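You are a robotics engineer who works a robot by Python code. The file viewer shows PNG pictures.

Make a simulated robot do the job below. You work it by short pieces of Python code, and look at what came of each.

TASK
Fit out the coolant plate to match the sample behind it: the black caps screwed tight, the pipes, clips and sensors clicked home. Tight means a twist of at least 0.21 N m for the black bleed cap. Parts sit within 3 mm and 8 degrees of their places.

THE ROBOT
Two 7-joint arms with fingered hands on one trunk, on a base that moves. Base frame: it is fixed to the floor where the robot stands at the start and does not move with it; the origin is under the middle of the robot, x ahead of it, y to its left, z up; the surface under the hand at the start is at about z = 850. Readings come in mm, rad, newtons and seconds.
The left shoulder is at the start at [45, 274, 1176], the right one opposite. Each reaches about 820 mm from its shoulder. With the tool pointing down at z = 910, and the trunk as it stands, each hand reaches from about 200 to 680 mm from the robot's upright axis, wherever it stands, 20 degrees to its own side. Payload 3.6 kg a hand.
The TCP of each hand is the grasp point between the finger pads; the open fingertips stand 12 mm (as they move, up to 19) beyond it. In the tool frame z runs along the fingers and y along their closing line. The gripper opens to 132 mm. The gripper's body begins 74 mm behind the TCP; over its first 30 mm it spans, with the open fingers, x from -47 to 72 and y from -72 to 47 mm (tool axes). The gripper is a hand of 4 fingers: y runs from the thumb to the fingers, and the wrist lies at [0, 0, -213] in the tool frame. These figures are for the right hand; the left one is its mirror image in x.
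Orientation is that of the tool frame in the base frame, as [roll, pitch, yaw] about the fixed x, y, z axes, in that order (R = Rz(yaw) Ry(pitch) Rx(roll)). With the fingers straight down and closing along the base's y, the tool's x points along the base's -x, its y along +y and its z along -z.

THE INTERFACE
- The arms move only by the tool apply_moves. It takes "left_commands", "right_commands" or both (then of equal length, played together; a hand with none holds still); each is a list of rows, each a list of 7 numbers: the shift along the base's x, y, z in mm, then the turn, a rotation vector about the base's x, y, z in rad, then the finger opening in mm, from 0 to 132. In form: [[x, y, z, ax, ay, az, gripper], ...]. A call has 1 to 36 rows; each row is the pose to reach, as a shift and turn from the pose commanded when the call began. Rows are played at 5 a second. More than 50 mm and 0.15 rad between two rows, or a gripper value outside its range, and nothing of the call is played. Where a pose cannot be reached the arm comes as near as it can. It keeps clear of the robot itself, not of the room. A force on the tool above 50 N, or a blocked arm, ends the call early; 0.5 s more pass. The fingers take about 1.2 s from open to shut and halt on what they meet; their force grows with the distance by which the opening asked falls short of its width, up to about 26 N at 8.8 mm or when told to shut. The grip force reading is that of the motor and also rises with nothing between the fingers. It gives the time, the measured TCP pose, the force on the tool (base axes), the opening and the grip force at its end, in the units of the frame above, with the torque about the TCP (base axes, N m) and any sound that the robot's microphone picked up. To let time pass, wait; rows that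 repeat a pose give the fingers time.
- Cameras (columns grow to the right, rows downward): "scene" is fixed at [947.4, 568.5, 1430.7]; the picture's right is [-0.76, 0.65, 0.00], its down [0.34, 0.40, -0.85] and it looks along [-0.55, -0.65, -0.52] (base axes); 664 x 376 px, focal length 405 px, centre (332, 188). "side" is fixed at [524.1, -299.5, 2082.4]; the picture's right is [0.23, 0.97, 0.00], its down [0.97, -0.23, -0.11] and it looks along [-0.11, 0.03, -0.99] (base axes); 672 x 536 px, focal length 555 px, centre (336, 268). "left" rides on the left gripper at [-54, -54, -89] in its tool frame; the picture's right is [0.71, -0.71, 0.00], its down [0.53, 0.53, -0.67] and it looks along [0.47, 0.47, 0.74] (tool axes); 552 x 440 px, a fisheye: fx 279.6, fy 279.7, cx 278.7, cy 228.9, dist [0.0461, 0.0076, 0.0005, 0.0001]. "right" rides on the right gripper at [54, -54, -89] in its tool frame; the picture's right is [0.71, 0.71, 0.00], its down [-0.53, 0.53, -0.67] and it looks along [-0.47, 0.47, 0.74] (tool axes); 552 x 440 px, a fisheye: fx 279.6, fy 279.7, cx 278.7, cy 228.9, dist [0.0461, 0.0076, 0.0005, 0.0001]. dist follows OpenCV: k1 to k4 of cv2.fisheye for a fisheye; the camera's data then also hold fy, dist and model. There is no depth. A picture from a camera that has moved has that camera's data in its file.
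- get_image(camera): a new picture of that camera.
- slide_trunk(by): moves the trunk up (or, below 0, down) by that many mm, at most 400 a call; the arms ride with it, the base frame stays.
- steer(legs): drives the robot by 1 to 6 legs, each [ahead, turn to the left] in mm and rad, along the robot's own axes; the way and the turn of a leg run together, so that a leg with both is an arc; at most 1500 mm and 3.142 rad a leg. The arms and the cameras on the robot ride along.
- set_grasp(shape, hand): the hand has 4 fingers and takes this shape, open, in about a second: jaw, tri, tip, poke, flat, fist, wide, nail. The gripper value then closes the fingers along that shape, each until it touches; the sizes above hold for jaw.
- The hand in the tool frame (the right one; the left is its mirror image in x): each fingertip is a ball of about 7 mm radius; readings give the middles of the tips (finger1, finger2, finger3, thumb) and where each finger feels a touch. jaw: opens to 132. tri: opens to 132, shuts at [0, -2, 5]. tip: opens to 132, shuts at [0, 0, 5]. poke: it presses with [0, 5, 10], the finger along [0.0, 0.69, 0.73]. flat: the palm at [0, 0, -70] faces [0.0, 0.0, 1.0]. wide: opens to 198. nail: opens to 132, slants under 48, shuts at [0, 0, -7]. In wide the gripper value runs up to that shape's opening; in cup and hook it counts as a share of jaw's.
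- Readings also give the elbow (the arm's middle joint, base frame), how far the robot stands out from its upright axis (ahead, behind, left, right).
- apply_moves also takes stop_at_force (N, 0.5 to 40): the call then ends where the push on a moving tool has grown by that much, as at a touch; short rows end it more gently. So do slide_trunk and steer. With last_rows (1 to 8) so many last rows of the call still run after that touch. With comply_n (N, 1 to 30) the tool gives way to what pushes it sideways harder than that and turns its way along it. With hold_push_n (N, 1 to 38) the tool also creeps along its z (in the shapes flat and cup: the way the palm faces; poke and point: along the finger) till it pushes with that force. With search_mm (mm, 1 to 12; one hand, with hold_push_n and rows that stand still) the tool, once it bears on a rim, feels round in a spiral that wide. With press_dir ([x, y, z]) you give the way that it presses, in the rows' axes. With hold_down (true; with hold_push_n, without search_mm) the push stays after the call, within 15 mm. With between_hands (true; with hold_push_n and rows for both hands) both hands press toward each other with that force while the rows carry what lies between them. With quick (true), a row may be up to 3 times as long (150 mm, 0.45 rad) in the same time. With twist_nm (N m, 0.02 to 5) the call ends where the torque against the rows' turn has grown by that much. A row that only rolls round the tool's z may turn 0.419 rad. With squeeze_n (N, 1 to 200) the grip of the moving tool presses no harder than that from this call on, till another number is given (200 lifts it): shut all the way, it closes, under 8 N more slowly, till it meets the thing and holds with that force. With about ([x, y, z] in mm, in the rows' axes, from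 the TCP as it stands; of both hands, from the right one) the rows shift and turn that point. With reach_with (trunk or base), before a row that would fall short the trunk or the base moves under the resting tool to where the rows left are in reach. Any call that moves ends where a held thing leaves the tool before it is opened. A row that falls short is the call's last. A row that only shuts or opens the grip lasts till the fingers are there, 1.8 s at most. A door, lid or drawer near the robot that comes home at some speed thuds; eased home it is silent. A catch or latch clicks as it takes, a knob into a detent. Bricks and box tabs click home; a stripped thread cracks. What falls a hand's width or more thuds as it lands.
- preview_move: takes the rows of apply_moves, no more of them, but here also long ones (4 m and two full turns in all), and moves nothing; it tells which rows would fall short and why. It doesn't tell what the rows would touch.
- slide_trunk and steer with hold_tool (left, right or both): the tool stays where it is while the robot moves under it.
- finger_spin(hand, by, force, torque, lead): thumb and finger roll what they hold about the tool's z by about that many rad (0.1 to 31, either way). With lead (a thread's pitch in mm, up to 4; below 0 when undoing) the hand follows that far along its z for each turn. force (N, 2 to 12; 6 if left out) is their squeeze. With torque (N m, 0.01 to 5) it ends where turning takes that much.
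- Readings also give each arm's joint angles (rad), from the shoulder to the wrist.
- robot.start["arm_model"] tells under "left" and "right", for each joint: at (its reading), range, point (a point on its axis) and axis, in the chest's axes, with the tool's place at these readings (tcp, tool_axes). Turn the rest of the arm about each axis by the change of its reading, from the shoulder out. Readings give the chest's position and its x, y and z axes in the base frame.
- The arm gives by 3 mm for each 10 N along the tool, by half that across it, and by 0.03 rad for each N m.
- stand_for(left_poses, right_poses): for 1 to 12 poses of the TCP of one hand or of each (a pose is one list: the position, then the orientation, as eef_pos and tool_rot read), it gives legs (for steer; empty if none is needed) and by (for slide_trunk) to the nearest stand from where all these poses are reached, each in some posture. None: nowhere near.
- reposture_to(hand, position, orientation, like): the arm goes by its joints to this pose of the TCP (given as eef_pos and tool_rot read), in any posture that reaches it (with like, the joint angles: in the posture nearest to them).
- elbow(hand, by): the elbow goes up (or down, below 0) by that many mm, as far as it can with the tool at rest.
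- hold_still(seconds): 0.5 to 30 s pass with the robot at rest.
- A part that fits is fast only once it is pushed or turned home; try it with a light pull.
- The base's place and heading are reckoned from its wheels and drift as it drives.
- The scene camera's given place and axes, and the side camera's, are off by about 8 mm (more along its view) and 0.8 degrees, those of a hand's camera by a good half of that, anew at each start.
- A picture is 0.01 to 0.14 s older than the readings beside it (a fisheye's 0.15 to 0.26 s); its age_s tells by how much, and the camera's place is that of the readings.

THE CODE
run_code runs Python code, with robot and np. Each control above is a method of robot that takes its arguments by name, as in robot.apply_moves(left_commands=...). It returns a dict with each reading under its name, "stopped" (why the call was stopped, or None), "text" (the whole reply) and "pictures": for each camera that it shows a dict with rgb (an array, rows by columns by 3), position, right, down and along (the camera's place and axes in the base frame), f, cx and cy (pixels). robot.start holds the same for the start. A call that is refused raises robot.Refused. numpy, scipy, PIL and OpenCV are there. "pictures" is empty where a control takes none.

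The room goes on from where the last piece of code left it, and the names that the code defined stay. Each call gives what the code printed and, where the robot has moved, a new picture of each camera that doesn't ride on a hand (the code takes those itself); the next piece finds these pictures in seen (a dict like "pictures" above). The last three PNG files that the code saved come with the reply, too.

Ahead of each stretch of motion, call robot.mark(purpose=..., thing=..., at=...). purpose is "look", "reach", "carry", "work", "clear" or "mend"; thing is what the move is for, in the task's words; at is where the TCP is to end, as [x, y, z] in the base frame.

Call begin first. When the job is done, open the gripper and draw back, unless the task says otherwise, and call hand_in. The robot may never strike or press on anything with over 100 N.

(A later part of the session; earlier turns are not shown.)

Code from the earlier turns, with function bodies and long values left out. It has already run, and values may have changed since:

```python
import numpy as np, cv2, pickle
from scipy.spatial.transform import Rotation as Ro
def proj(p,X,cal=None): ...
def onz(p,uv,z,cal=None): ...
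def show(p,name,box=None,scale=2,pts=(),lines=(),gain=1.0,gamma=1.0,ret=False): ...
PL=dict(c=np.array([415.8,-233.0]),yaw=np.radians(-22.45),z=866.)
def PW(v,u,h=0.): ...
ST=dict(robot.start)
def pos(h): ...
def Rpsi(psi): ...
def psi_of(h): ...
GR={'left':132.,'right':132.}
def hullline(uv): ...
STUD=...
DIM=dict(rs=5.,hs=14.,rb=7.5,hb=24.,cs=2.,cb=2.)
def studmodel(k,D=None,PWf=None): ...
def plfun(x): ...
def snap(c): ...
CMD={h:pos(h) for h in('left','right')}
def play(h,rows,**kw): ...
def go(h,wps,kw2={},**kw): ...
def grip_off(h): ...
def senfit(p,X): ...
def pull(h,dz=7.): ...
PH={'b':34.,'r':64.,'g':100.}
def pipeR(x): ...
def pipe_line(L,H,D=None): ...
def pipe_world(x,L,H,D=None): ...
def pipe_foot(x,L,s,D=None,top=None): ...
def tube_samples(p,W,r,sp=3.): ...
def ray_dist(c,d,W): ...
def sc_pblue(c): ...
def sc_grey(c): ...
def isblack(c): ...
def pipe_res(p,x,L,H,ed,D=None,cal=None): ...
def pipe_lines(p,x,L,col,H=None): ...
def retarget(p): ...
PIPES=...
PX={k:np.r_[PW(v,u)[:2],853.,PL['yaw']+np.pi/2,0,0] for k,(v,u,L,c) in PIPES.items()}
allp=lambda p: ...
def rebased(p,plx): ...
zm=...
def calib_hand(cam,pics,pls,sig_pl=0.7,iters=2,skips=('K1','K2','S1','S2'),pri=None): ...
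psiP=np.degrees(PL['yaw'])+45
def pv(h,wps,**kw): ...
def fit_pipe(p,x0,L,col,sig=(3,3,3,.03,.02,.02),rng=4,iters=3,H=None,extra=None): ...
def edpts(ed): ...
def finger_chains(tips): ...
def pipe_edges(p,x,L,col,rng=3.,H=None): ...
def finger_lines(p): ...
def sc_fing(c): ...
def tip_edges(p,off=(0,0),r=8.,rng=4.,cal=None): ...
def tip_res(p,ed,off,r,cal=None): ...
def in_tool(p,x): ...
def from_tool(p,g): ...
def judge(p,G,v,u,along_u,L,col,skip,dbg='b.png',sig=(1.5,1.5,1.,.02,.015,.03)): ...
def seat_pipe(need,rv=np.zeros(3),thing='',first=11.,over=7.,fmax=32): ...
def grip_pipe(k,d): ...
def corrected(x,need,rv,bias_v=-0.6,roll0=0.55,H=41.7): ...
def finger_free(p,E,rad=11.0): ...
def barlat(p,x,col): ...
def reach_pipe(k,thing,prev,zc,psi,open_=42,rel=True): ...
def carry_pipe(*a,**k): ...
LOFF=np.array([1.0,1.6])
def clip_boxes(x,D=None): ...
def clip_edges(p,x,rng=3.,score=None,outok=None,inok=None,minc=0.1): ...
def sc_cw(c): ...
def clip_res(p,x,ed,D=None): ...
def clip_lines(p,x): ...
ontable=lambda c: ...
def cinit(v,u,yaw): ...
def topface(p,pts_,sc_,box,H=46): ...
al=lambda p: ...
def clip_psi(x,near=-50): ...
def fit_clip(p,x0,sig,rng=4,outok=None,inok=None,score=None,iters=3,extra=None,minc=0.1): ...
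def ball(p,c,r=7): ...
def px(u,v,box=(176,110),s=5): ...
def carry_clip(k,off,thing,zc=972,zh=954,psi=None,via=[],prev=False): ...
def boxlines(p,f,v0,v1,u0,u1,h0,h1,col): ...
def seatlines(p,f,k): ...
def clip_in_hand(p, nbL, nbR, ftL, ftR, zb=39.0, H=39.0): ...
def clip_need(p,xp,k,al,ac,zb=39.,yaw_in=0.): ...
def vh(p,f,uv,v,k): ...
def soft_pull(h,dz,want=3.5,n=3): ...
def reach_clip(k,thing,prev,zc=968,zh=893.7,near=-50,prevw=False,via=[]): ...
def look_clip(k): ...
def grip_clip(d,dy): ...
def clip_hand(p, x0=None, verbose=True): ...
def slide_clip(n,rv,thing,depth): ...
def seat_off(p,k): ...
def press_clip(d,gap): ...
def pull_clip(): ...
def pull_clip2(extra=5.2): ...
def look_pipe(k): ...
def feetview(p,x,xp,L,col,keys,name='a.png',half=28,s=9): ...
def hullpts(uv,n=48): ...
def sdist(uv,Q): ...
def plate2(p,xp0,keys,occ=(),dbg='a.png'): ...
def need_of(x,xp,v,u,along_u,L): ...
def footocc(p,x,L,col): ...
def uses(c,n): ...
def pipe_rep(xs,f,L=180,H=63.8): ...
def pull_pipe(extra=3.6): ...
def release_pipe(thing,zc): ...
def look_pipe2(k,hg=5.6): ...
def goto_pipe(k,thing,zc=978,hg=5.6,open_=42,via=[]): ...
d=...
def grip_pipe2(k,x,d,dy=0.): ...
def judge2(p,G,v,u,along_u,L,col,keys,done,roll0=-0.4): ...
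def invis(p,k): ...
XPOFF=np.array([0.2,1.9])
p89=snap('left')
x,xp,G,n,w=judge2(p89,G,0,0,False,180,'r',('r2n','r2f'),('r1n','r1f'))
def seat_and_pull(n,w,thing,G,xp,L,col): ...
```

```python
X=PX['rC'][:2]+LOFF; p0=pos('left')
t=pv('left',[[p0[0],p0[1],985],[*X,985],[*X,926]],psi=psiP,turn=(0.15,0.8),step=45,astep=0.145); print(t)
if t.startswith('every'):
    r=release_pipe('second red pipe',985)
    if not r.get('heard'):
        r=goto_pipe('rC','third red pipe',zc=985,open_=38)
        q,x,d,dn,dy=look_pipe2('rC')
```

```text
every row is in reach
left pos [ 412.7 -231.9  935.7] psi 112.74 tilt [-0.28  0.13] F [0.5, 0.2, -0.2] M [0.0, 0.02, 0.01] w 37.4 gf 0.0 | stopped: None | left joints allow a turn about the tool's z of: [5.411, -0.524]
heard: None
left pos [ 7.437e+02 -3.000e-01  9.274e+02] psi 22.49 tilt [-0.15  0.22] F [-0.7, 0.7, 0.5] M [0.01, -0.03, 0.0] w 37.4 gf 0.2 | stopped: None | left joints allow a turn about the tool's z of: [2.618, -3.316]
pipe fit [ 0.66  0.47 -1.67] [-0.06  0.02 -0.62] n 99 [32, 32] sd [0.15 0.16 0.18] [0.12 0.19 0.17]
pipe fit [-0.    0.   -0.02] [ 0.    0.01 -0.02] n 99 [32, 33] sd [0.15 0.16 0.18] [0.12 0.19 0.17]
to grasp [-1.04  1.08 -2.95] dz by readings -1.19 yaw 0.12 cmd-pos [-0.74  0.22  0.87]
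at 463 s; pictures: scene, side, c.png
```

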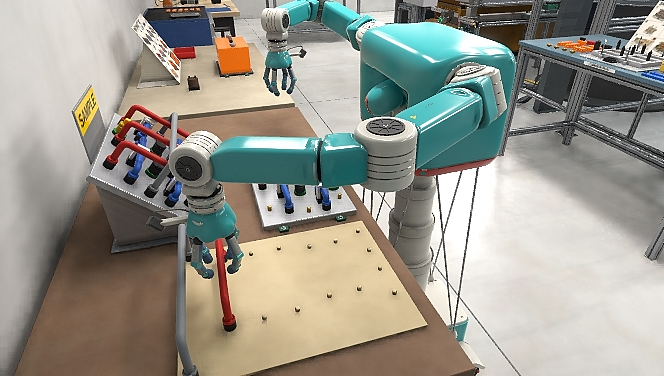

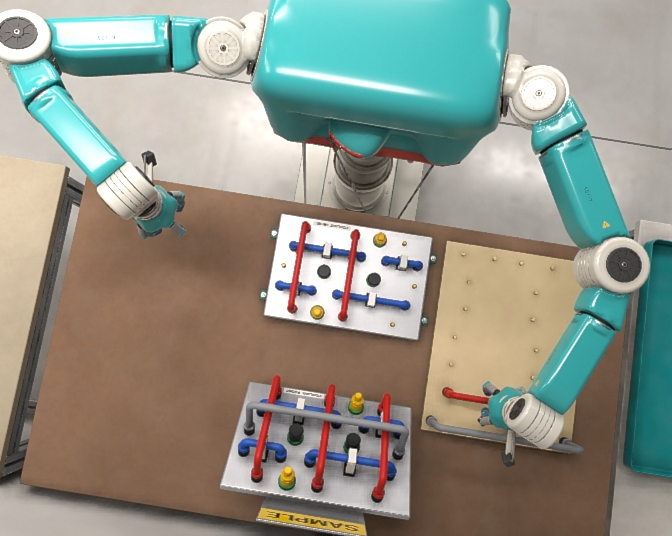

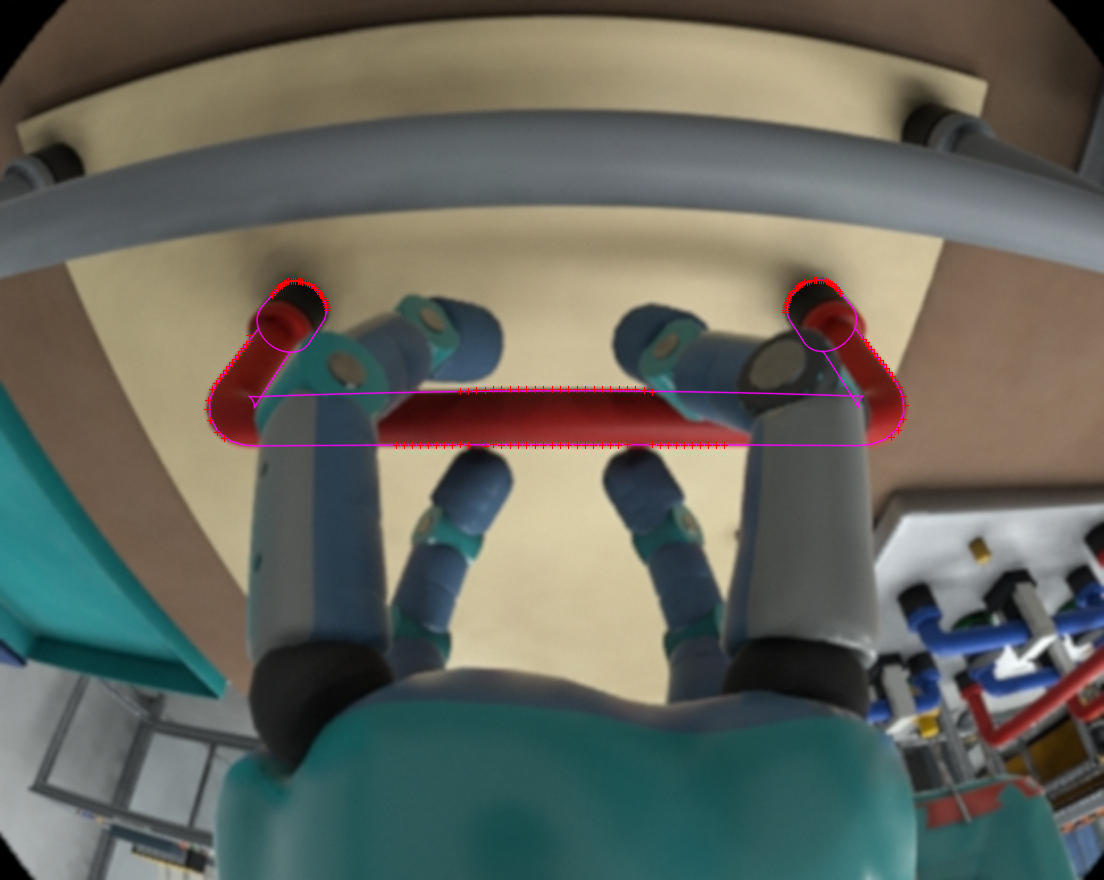

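```python
p90=q
q,G=grip_pipe2('rC',x,np.r_[d[:2]*0.8,-2.0])
```

```text
left pos [741.5   1.  926.9] psi 22.49 tilt [-0.15  0.22] F [0.4, 0.7, 0.6] M [0.02, 0.01, 0.03] w 22.6 gf 25.6 | stopped: None | left_touch: [[-11.3, 2.7, 2.8], [-2.6, 12.5, 3.9], [12.1, -1.6, 3.9], [1.4, -11.6, 2.8]] ; left joints allow a turn about the tool's z of: [2.618, -3.316]
[[-14.2, -0.2, 3.5], [-0.5, 15.9, 3.6], [15.0, -0.2, 3.5], [0.0, -14.6, 3.2]]
pipe fit [-1.25  0.15  3.01] [-0.16  0.77  0.36] n 85 [37, 32] sd [0.15 0.19 0.17] [0.19 0.29 0.2 ]
pipe fit [-0.01 -0.02  0.01] [-0.02 -0.03  0.  ] n 85 [37, 32] sd [0.16 0.19 0.17] [0.18 0.28 0.2 ]
bar in tool [-0.75  0.23  3.54] pitch,roll [ 0.76 -0.27]
at 464 s; pictures: scene, side, a.png
```

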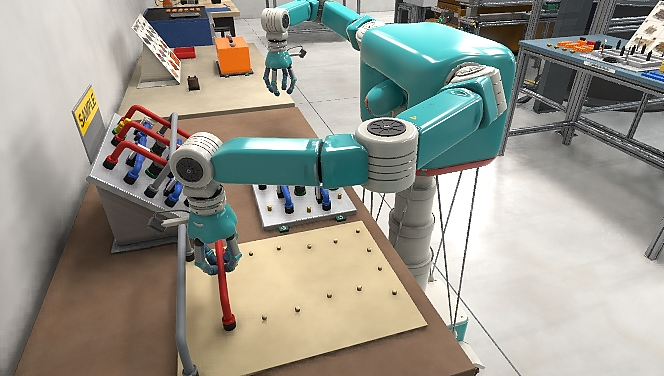

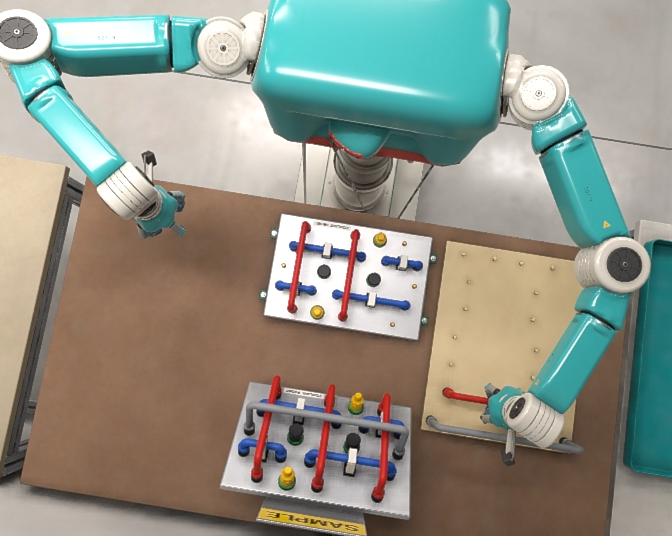

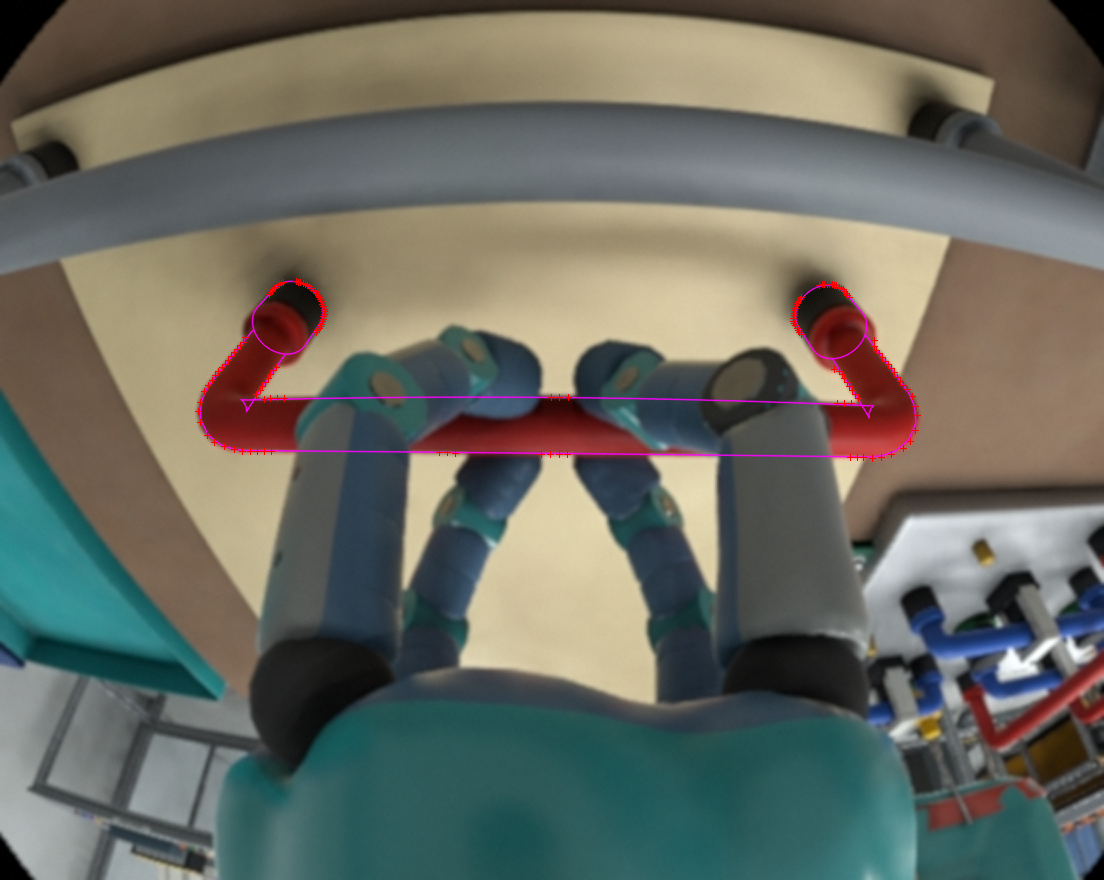

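```python
r=carry_pipe(G,0,110,False,180,'r',1008,psi=psiP+90,thing='third red pipe',turn=(0.27,0.85))
p91=snap('left')
x,xp,G,n,w=judge2(p91,G,0,110,False,180,'r',('r3n','r3f'),('r1n','r1f','r2n','r2f'))
```

```text
left pos [ 454.9 -133.1  951.7] psi 112.56 tilt [ 0.26 -0.08] F [0.0, -0.4, -0.6] M [-0.01, 0.02, 0.05] w 22.6 gf 25.4 | stopped: None | left_touch: [[-12.0, 1.4, 2.7], [-1.6, 12.8, 2.6], [12.4, -1.9, 3.0], [2.3, -12.0, 3.5]] ; left joints allow a turn about the tool's z of: [5.236, -0.698]
pipe fit [ 0.67 -0.13  0.59] [-0.06  0.27  0.01] n 77 [36, 39] sd [0.19 0.15 0.17] [0.18 0.28 0.2 ]
pipe fit [ 0.04 -0.    0.01] [-0.04 -0.07 -0.04] n 78 [36, 39] sd [0.19 0.16 0.17] [0.18 0.28 0.2 ]
plate2 {'ga': 36, 'gb': 48, 'r3f': 27, 'r3n': 13} change [-0.57 -0.52  0.53] -0.06 grow -1.04 rms 0.58
feet need [[-0.84, 2.16, -16.23], [-0.58, 2.66, -20.55]] turn deg [0.52 1.27 0.18] roll -0.55
shift [  0.95   2.24 -18.36] turn [0.38 1.33 0.17]
bar in tool [-0.48 -0.2   2.94]
at 469 s; pictures: scene, side, a.png, b.png
```

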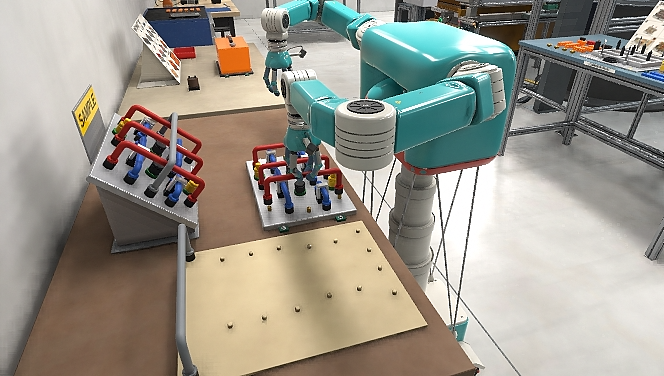

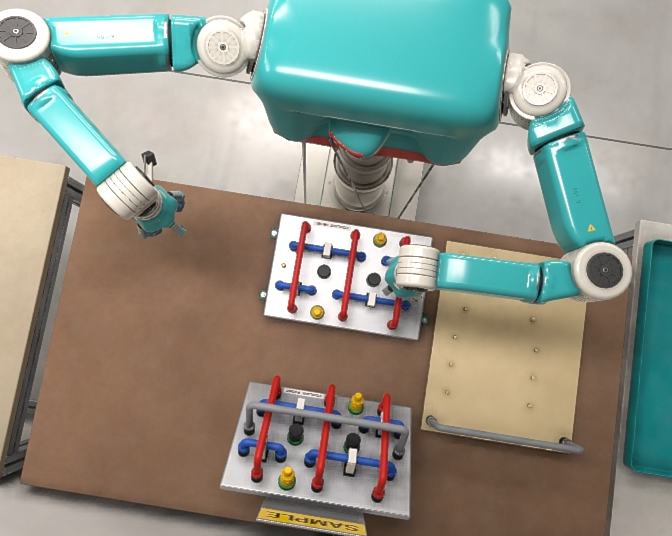

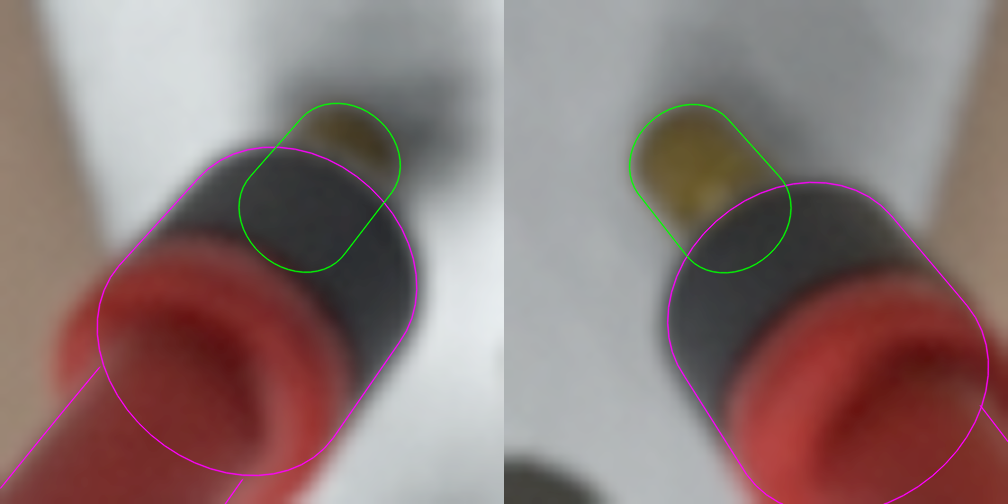

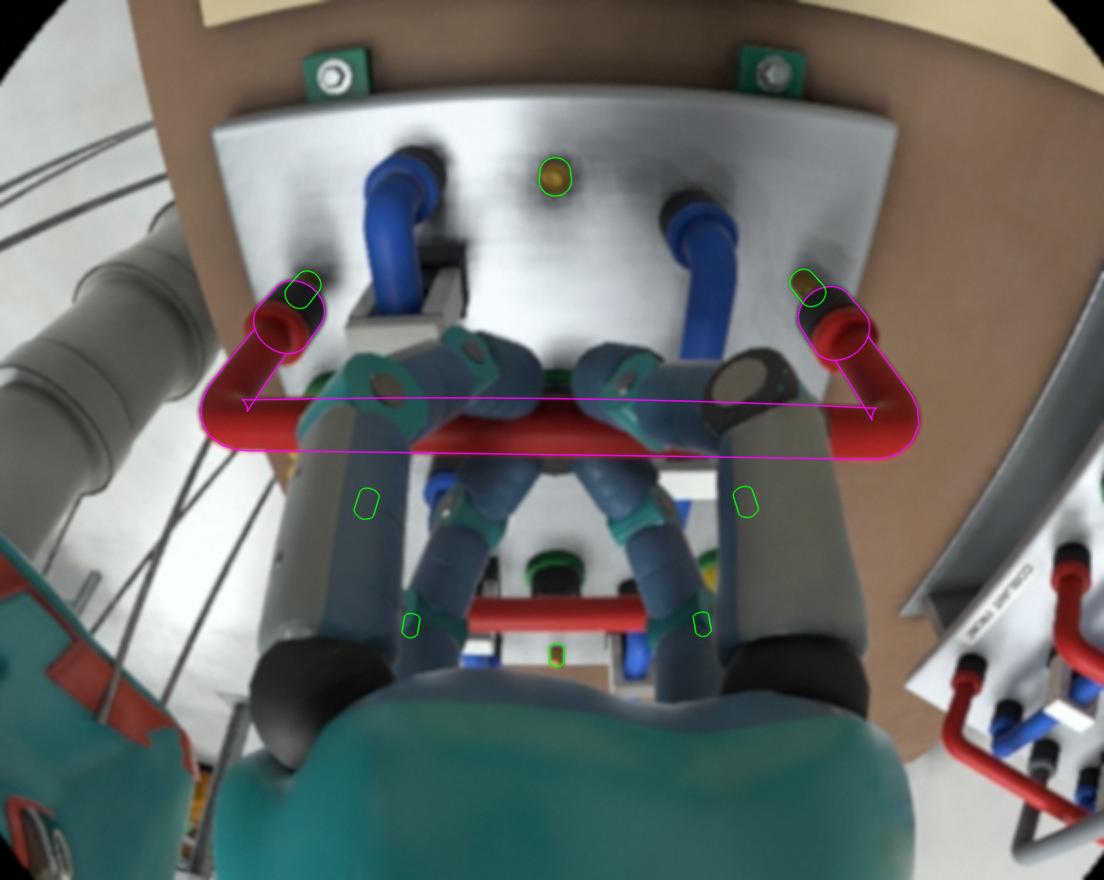

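```python
r=seat_and_pull(n,w,'third red pipe',G,xp,180,'r')
```

```text
left pos [ 456.2 -130.   939.8] psi 112.80 tilt [-1.18  0.5 ] F [0.1, 0.5, 0.3] M [0.01, 0.01, 0.02] w 22.4 gf 25.8 | stopped: None | left_touch: [[-12.1, 1.5, 3.2], [-1.8, 12.8, 2.9], [12.3, -2.2, 2.9], [2.4, -11.8, 3.2]] ; left joints allow a turn about the tool's z of: [5.236, -0.698]
left pos [ 456.7 -129.6  931.9] psi 112.91 tilt [-0.9   0.43] F [-2.5, 0.4, 13.9] M [0.02, -0.02, 0.0] w 22.5 gf 26.7 | stopped: None | left_touch: [[-12.2, 1.7, 2.1], [-2.4, 11.1, 3.0], [11.6, -1.8, 3.3], [1.3, -11.7, 2.8]] ; left joints allow a turn about the tool's z of: [5.236, -0.698] ; heard: snap
home expected 933.3 now 931.9
pipe fit [-0.37  0.06  0.94] [ 0.03 -0.13 -0.05] n 83 [45, 44] sd [0.19 0.15 0.17] [0.18 0.28 0.2 ]
bar in tool [-0.55  0.07  2.01]
foot v,u,h -89.8 111.7 -0.5  top -89.8 111.0 63.3
foot v,u,h 90.2 112.1 -0.5  top 90.2 111.4 63.3
left pos [ 456.1 -130.8  935. ] psi 112.86 tilt [-1.25  0.53] F [-0.1, -1.3, -8.2] M [-0.02, 0.0, 0.01] w 22.1 gf 25.8 | stopped: None | left_touch: [[-13.0, 1.2, 4.4], [-1.9, 11.6, 2.2], [11.7, -1.7, 3.6], [2.3, -12.3, 4.2]] ; left joints allow a turn about the tool's z of: [5.236, -0.698]
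pull [-0.78, -1.8, -8.07] heard None
at 474 s; pictures: scene, side, a.png
```

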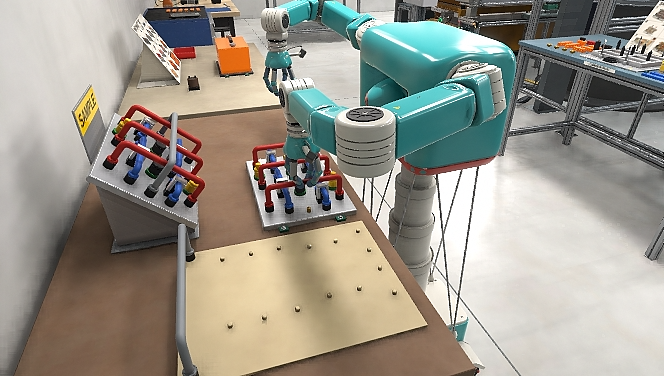

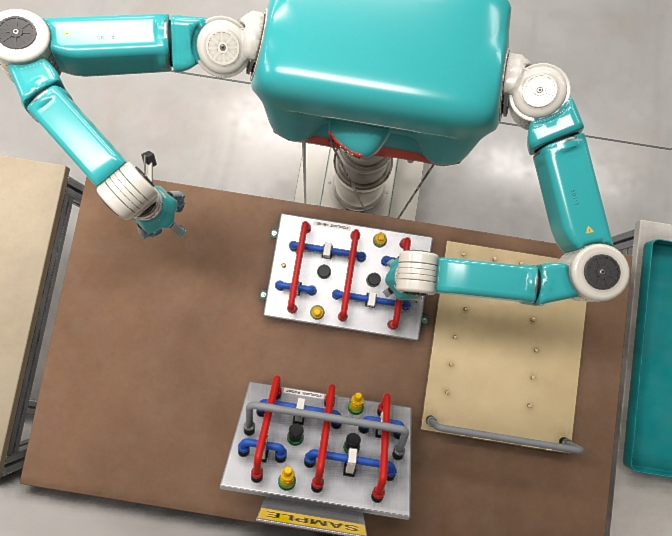

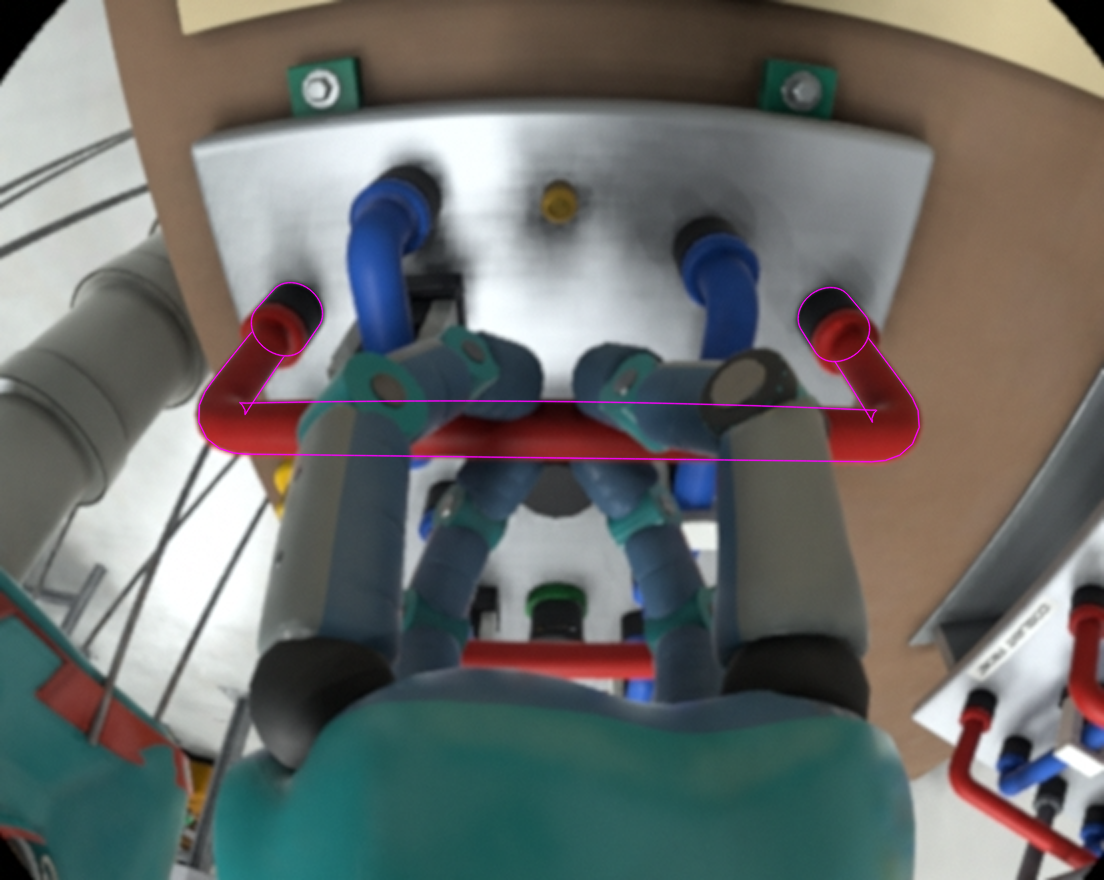

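```python
X=PX['g'][:2]+LOFF; p0=pos('left'); zg=zm+PH['g']+5.6; print(X,zg)
print(pv('left',[[p0[0],p0[1],1000],[*X,1000],[*X,zg]],psi=psiP,turn=(0.15,0.8),step=60,astep=0.2))
e=Ro.from_matrix(Rpsi(psiP)).as_euler('xyz').tolist()
c=PW(0,0)
print(robot.stand_for(left_poses=[[*X,zg,*e],[*X,zg+90,*e],[c[0],c[1],1055,*e],[c[0],c[1],958,*e]]))
print(ST['robot x, y, heading'], ST['chest position'])
```

```text
[813.18987899   1.68227216] 951.8365706958105
left hand would fall short: row 11, 12, 13, 14 (row 11: the arm is stretched; short by 24.0 mm and 0.07 rad; no clear posture reaches the last pose from here; it does with the base 100.0 mm ahead and 0.0 to the left; it does with the tool turned by [-0.105, -0
{'stopped': None, 'text': 'legs: [[150.0, 0.0]]\nby: 0.0', 'legs': [[150.0, 0.0]], 'by': 0.0, 'pictures': {}}
[65.3, -98.2, -0.396] [70.6, -98.5, 1152.7]
at 474 s; pictures: scene, side
```

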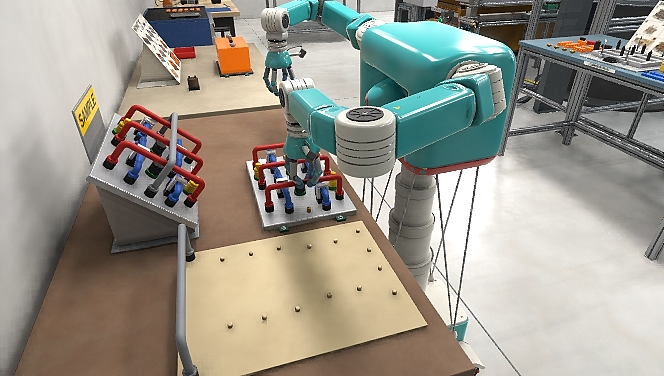

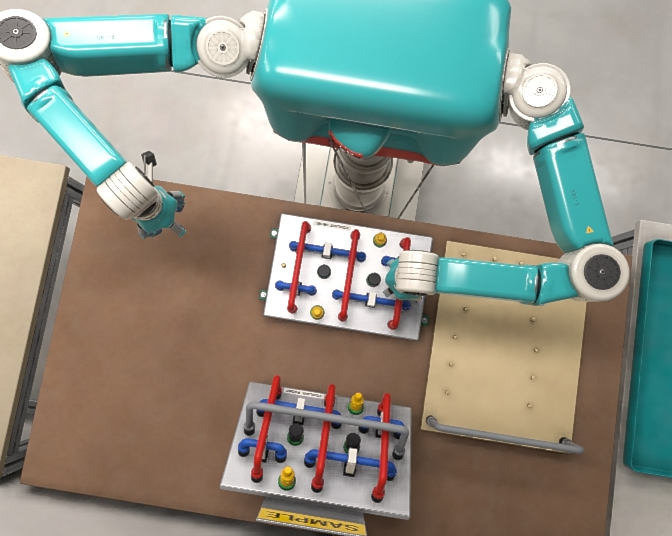

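```python
B=np.array(ST['robot x, y, heading'][:2])
def rb(P,a):
    c_,s_=np.cos(a),np.sin(a); d=np.array(P[:2])-B; return [*(B+[c_*d[0]-s_*d[1],s_*d[0]+c_*d[1]]),P[2]]
for a in (0.17,0.22,0.26):
    W=[[p0[0],p0[1],1000],rb([*X,1005],a),rb([*X,zg],a),rb([*X,1065],a)]
    print(a,pv('left',W,psi=psiP+np.degrees(a),turn=(0.1,0.5),step=70,astep=0.25))
    W=[[p0[0],p0[1],1000],rb([*X,1065],a),rb([c[0],c[1],1065],a),rb([c[0],c[1],950],a)]
    print(a,pv('left',W,psi=psiP+np.degrees(a),turn=(0.1,0.4),step=70,astep=0.25))
```

```text
0.17 every row is in reach
0.17 every row is in reach
0.22 every row is in reach
0.22 every row is in reach
0.26 every row is in reach
0.26 every row is in reach
at 474 s; pictures: scene, side
```

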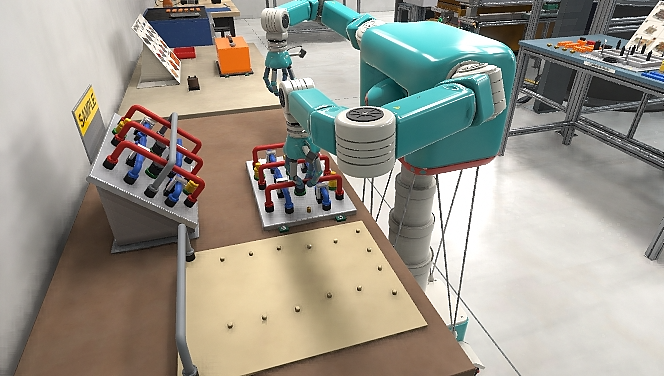

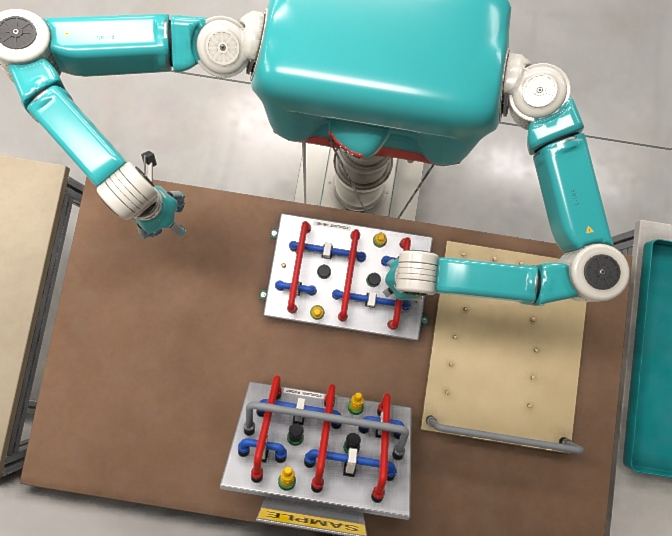

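```python
robot.mark(purpose='clear',thing='third red pipe',at=list(np.r_[pos('left')[:2],1003]))
r=play('left',[[0,0,-3.2,0,0,0,12],[0,0,-3.2,0,0,0,38]],check=False); print('heard:',r.get('heard'))
if not r.get('heard'):
    robot.mark(purpose='reach',thing='grey pipe',at=[*X,zg]); p0=pos('left')
    r=go('left',[[p0[0],p0[1],995],[*PW(200,335)[:2],1003]],psi=psiP,grip=42,turn=(0.15,0.9),gspan=(0.2,0.5),step=45,astep=0.145)
    pa=snap('left'); before=pos('left').copy(); cb=CMD['left'].copy()
    r=robot.steer(legs=[[0,-0.22]],hold_tool='left'); ST.update(r); print(r['stopped'],r.get('heard'),r['robot x, y, heading'],before,pos('left'),psi_of('left'))
    for h in ('left','right'): CMD[h]=pos(h).copy()
    pb=snap('left')
    show(pa,'a.png',scale=2,lines=pipe_lines(pa,PX['g']+np.r_[LOFF,0,0,0,0],290,'g'))
    show(pb,'b.png',scale=2,lines=pipe_lines(pb,PX['g']+np.r_[LOFF,0,0,0,0],290,'g'))
```

```text
left pos [ 455.9 -129.4  931.7] psi 112.86 tilt [-1.16  0.44] F [0.1, -0.2, -0.2] M [-0.01, 0.01, 0.03] w 39.5 gf 0.1 | stopped: None | left joints allow a turn about the tool's z of: [5.236, -0.698]
heard: None
left pos [7.2720e+02 9.0000e-01 1.0019e+03] psi 22.90 tilt [ 0.02 -0.34] F [-0.5, -0.3, 0.2] M [-0.02, 0.01, -0.02] w 40.9 gf 0.1 | stopped: None | left joints allow a turn about the tool's z of: [2.618, -3.316]
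None None [67.6, -81.5, -0.615] [7.2720e+02 9.0000e-01 1.0019e+03] [7.2500e+02 9.0000e-01 1.0025e+03] 22.26458743040841
at 482 s; pictures: scene, side, a.png, b.png
```

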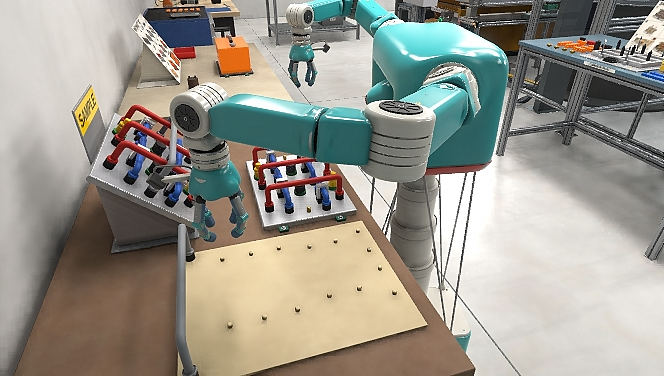

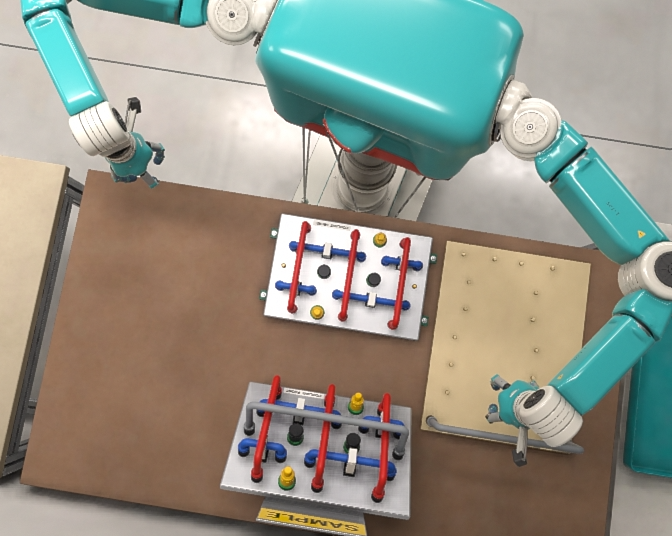

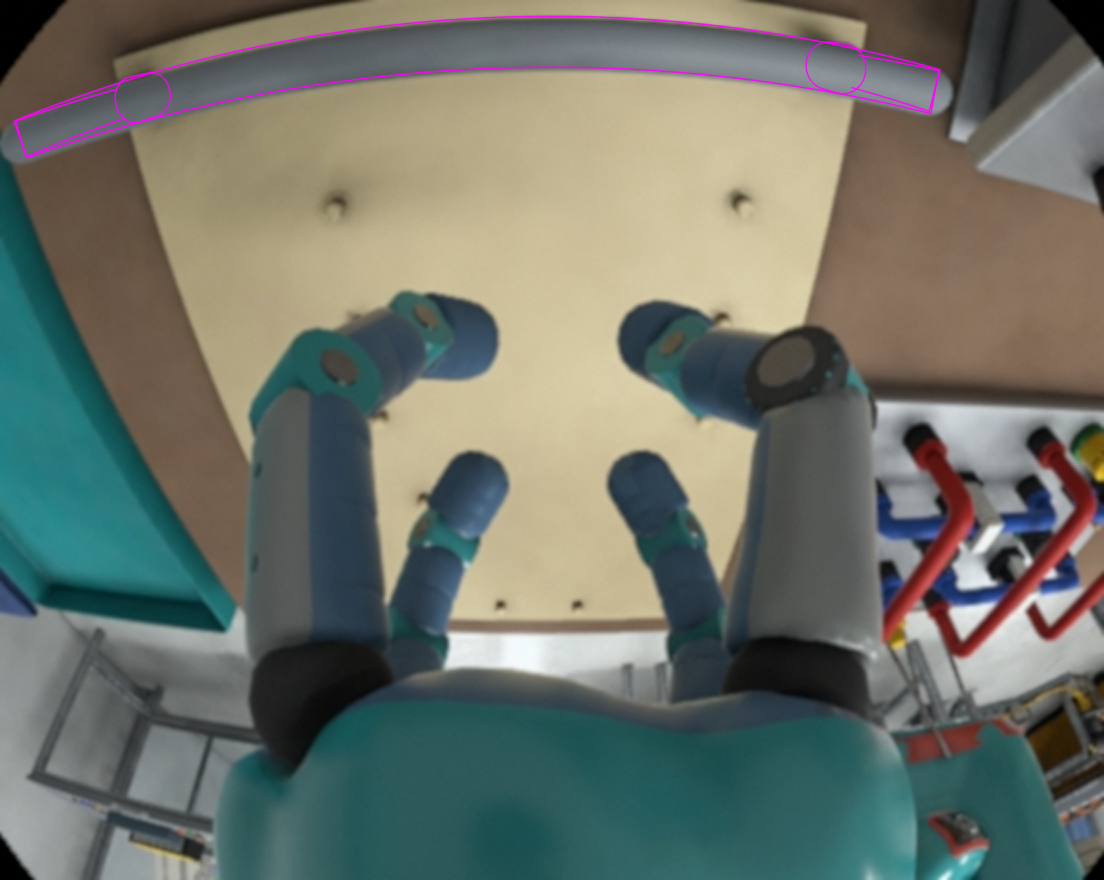

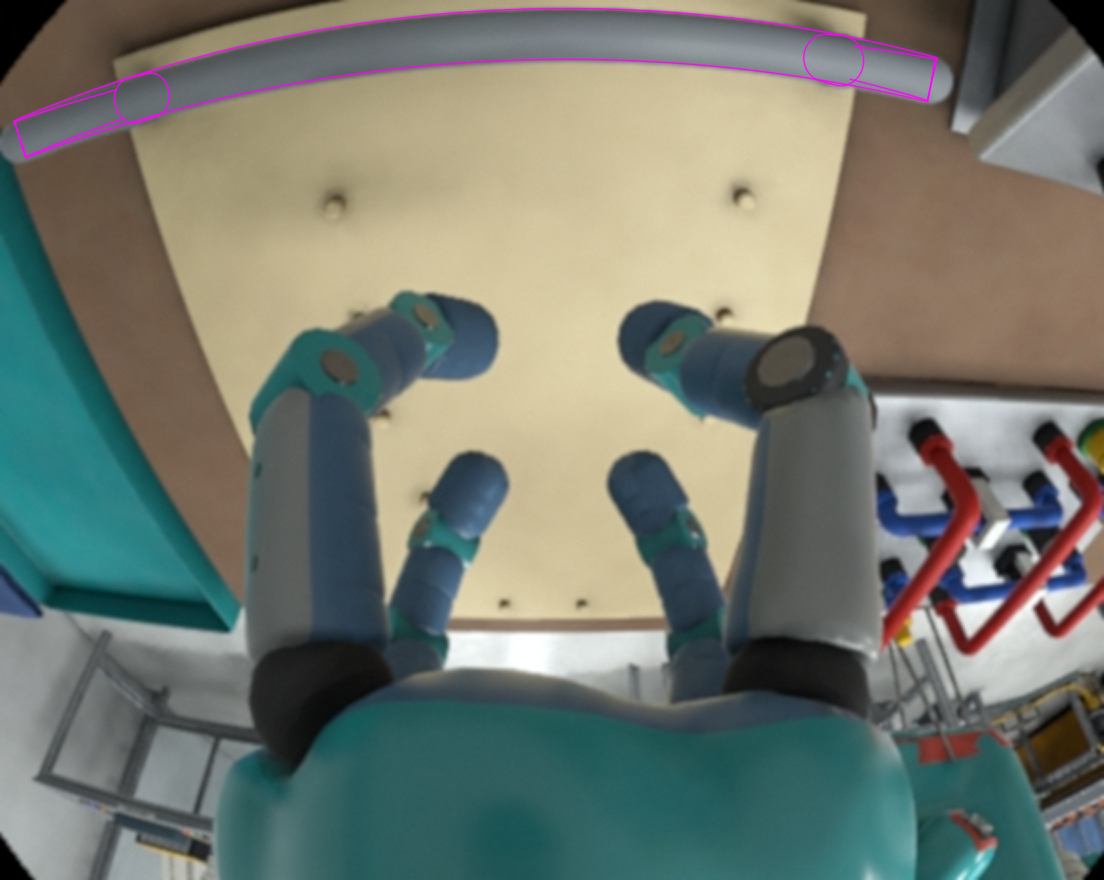

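```python
D=[]
for a,b in (((335,207),(334,206)),((741,203),(744,197)),((115,60),(114,60)),((866,22),(866,14)),((921,437),(927,432))):
    A=np.array(onz(pa,np.array(a)/2-0.5,862.)).ravel(); Bq=np.array(onz(pb,np.array(b)/2-0.5,862.)).ravel(); D.append((Bq-A)[:2])
print(np.round(D,1)); DR=np.median(D,0); print(DR)
PX['g'][:2]+=DR
X=PX['g'][:2]+LOFF
r=go('left',[[*X,998],[*X,zg+2]],psi=psiP,grip=42,step=40)
q,x,d,dn,dy=look_pipe2('g')
```

```text
[[-0.4  0.3]
 [-0.7 -1.6]
 [ 0.5 -0.2]
 [-0.4 -1.2]
 [-0.8 -1.7]]
[-0.42058265 -1.17530111]
left pos [8.130e+02 3.000e-01 9.541e+02] psi 22.61 tilt [0.1 0.2] F [-0.3, -0.9, 0.1] M [0.01, 0.03, 0.0] w 40.9 gf 0.1 | stopped: None | left joints allow a turn about the tool's z of: [2.443, -3.316]
pipe fit [-0.05  1.72 -2.08] [ 0.06 -0.03  0.01] n 237 [41, 50] sd [0.2  0.33 0.21] [0.1  0.17 0.16]
pipe fit [ 0.01 -0.03 -0.06] [-0.01 -0.01 -0.05] n 237 [41, 50] sd [0.2  0.32 0.21] [0.1  0.17 0.16]
to grasp [-0.36  1.85 -4.9 ] dz by readings -2.17 yaw 0.08 cmd-pos [-0.16  0.14 -0.18]
at 483 s; pictures: scene, side, c.png
```

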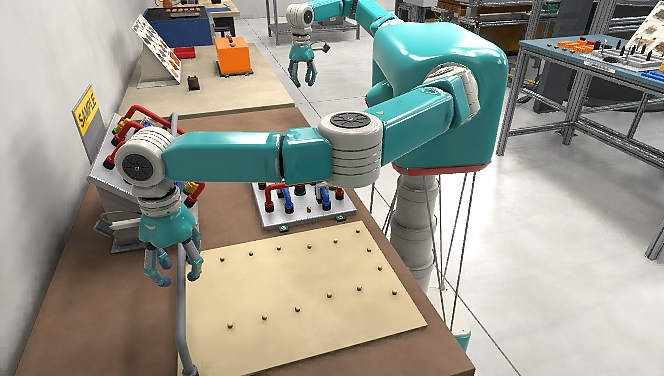

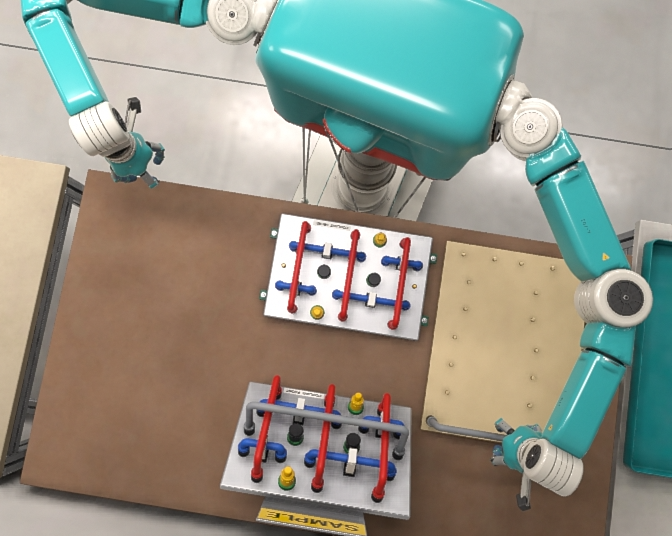

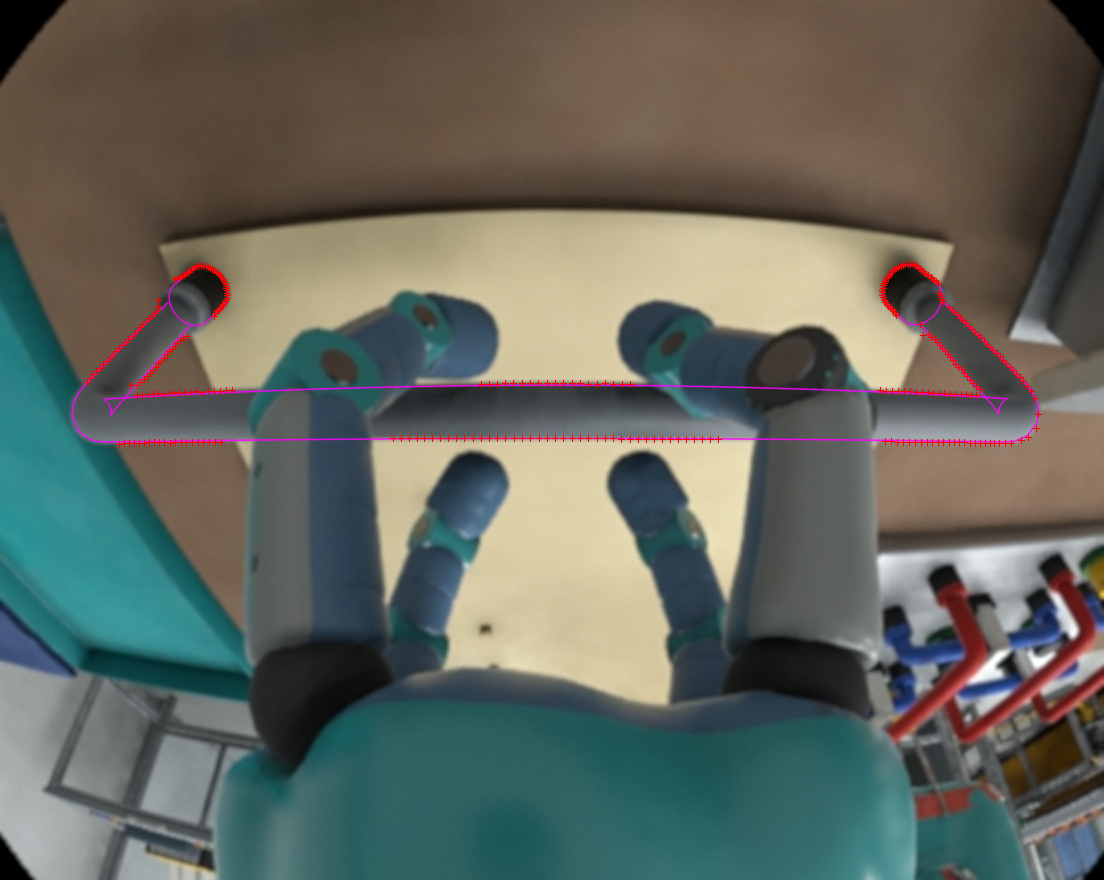

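```python
q,G=grip_pipe2('g',x,np.r_[d[:2],-3.2])
```

```text
left pos [812.3   3.4 951. ] psi 22.72 tilt [0.03 0.23] F [-0.7, 0.7, -0.2] M [0.02, 0.01, 0.01] w 22.2 gf 25.7 | stopped: None | left_touch: [[-12.1, 1.8, 4.1], [-2.1, 11.5, 3.0], [11.3, -1.3, 4.3], [2.6, -11.5, 4.3]] ; left joints allow a turn about the tool's z of: [2.443, -3.316]
[[-14.4, -0.1, 3.1], [0.4, 14.9, 4.1], [14.5, 0.1, 4.1], [-0.2, -13.9, 4.1]]
pipe fit [-0.86  0.88  1.65] [-0.03  0.26  0.79] n 216 [43, 46] sd [0.23 0.42 0.22] [0.14 0.22 0.16]
pipe fit [ 0.02 -0.01 -0.04] [ 0.    0.   -0.04] n 216 [43, 46] sd [0.23 0.41 0.21] [0.13 0.22 0.16]
bar in tool [-0.49 -0.7   4.3 ] pitch,roll [0.22 0.71]
at 485 s; pictures: scene, side, a.png
```

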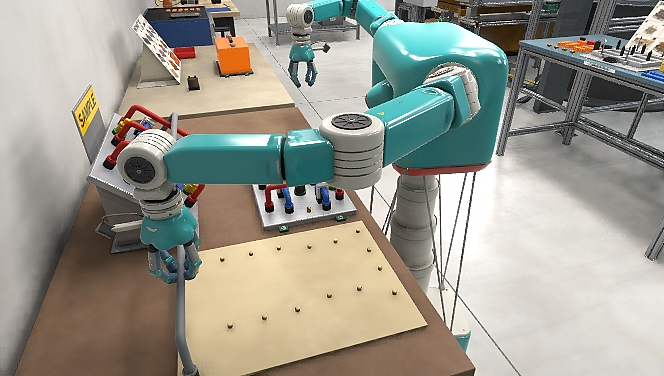

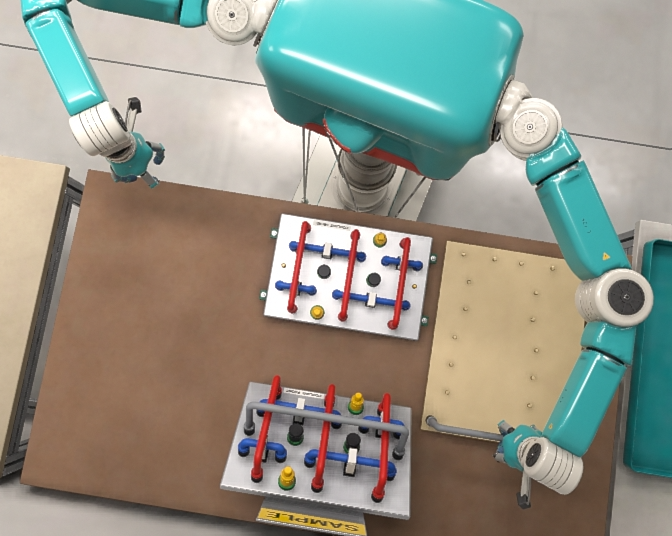

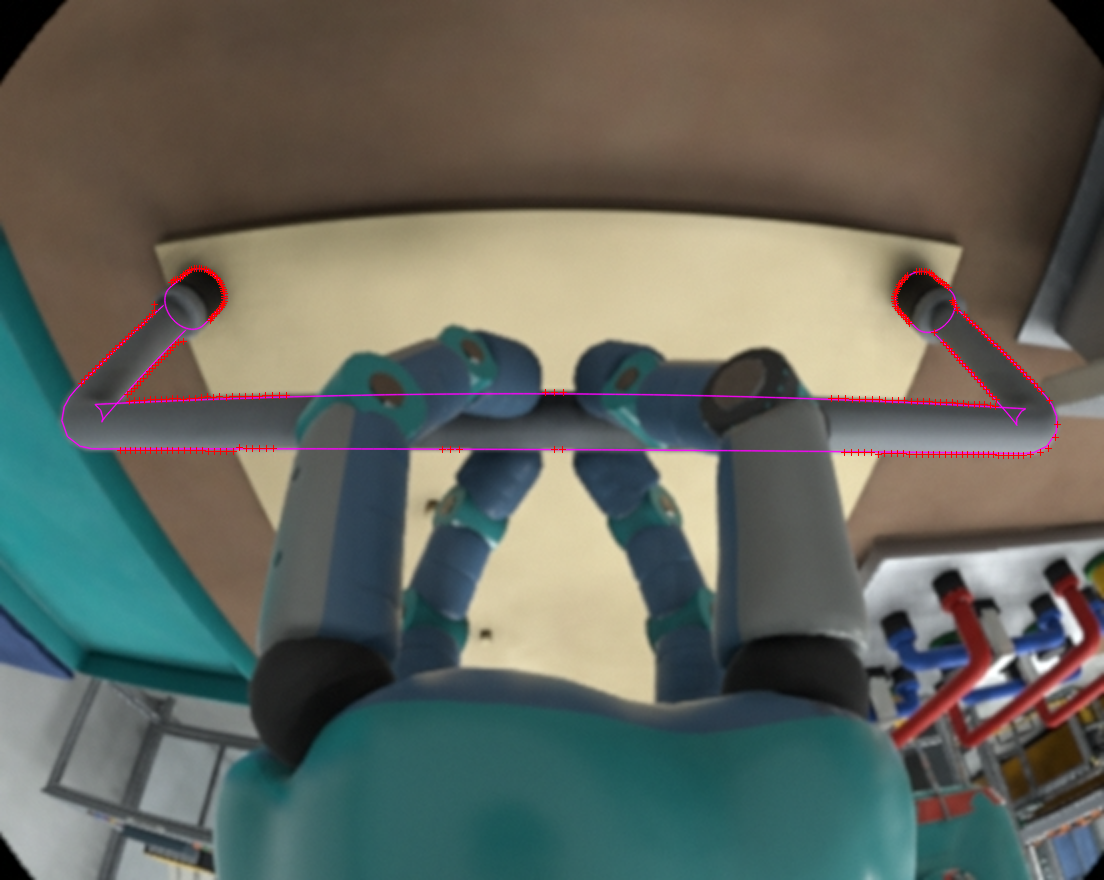

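```python
via=[[*PW(160,352)[:2],1052]]
p0=pos('left'); c=PW(0,0)
t=pv('left',[[p0[0],p0[1],1052]]+via+[[c[0],c[1],1052],[c[0],c[1],980]],psi=psiP,step=45); print(t)
if t.startswith('every'):
    r=carry_pipe(G,0,0,True,290,'g',1052,psi=psiP,thing='grey pipe',via=via,gap=8.5)
    p92=snap('left'); show(p92,'c.png',scale=2)
    XPOFF=np.array([0.,1.2])
    x,xp,G,n,w=judge2(p92,G,0,0,True,290,'g',('ga','gb'),('r1n','r1f','r2n','r2f','r3n','r3f'),roll0=0.)
```

```text
every row is in reach
left pos [ 413.8 -231.9  979.3] psi 22.78 tilt [-0.17 -0.04] F [0.0, 0.0, -0.3] M [-0.01, 0.01, 0.04] w 22.3 gf 26.2 | stopped: None | left_touch: [[-12.2, 1.9, 3.7], [-2.2, 12.3, 4.3], [12.6, -2.9, 3.3], [2.1, -11.5, 3.8]] ; left joints allow a turn about the tool's z of: [4.014, -1.92]
pipe fit [1.09 0.88 0.26] [ 0.32  0.37 -0.18] n 222 [7, 14] sd [0.34 0.81 0.28] [0.23 0.3  0.26]
pipe fit [0.1  0.52 0.18] [0.14 0.16 0.15] n 223 [7, 14] sd [0.35 0.84 0.3 ] [0.24 0.31 0.28]
plate2 {'ga': 20, 'gb': 16} change [-0.21  0.74  0.84] 0.02 grow -0.67 rms 0.18
feet need [[1.03, -0.53, -16.87], [-1.42, 0.41, -22.3]] turn deg [ 0.99 -0.41 -0.52] roll 0.76
shift [ -1.73  -1.32 -19.6 ] turn [ 0.71 -1.11 -0.5 ]
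bar in tool [-2.68  0.77  3.86]
at 490 s; pictures: scene, side, c.png, a.png, b.png
```

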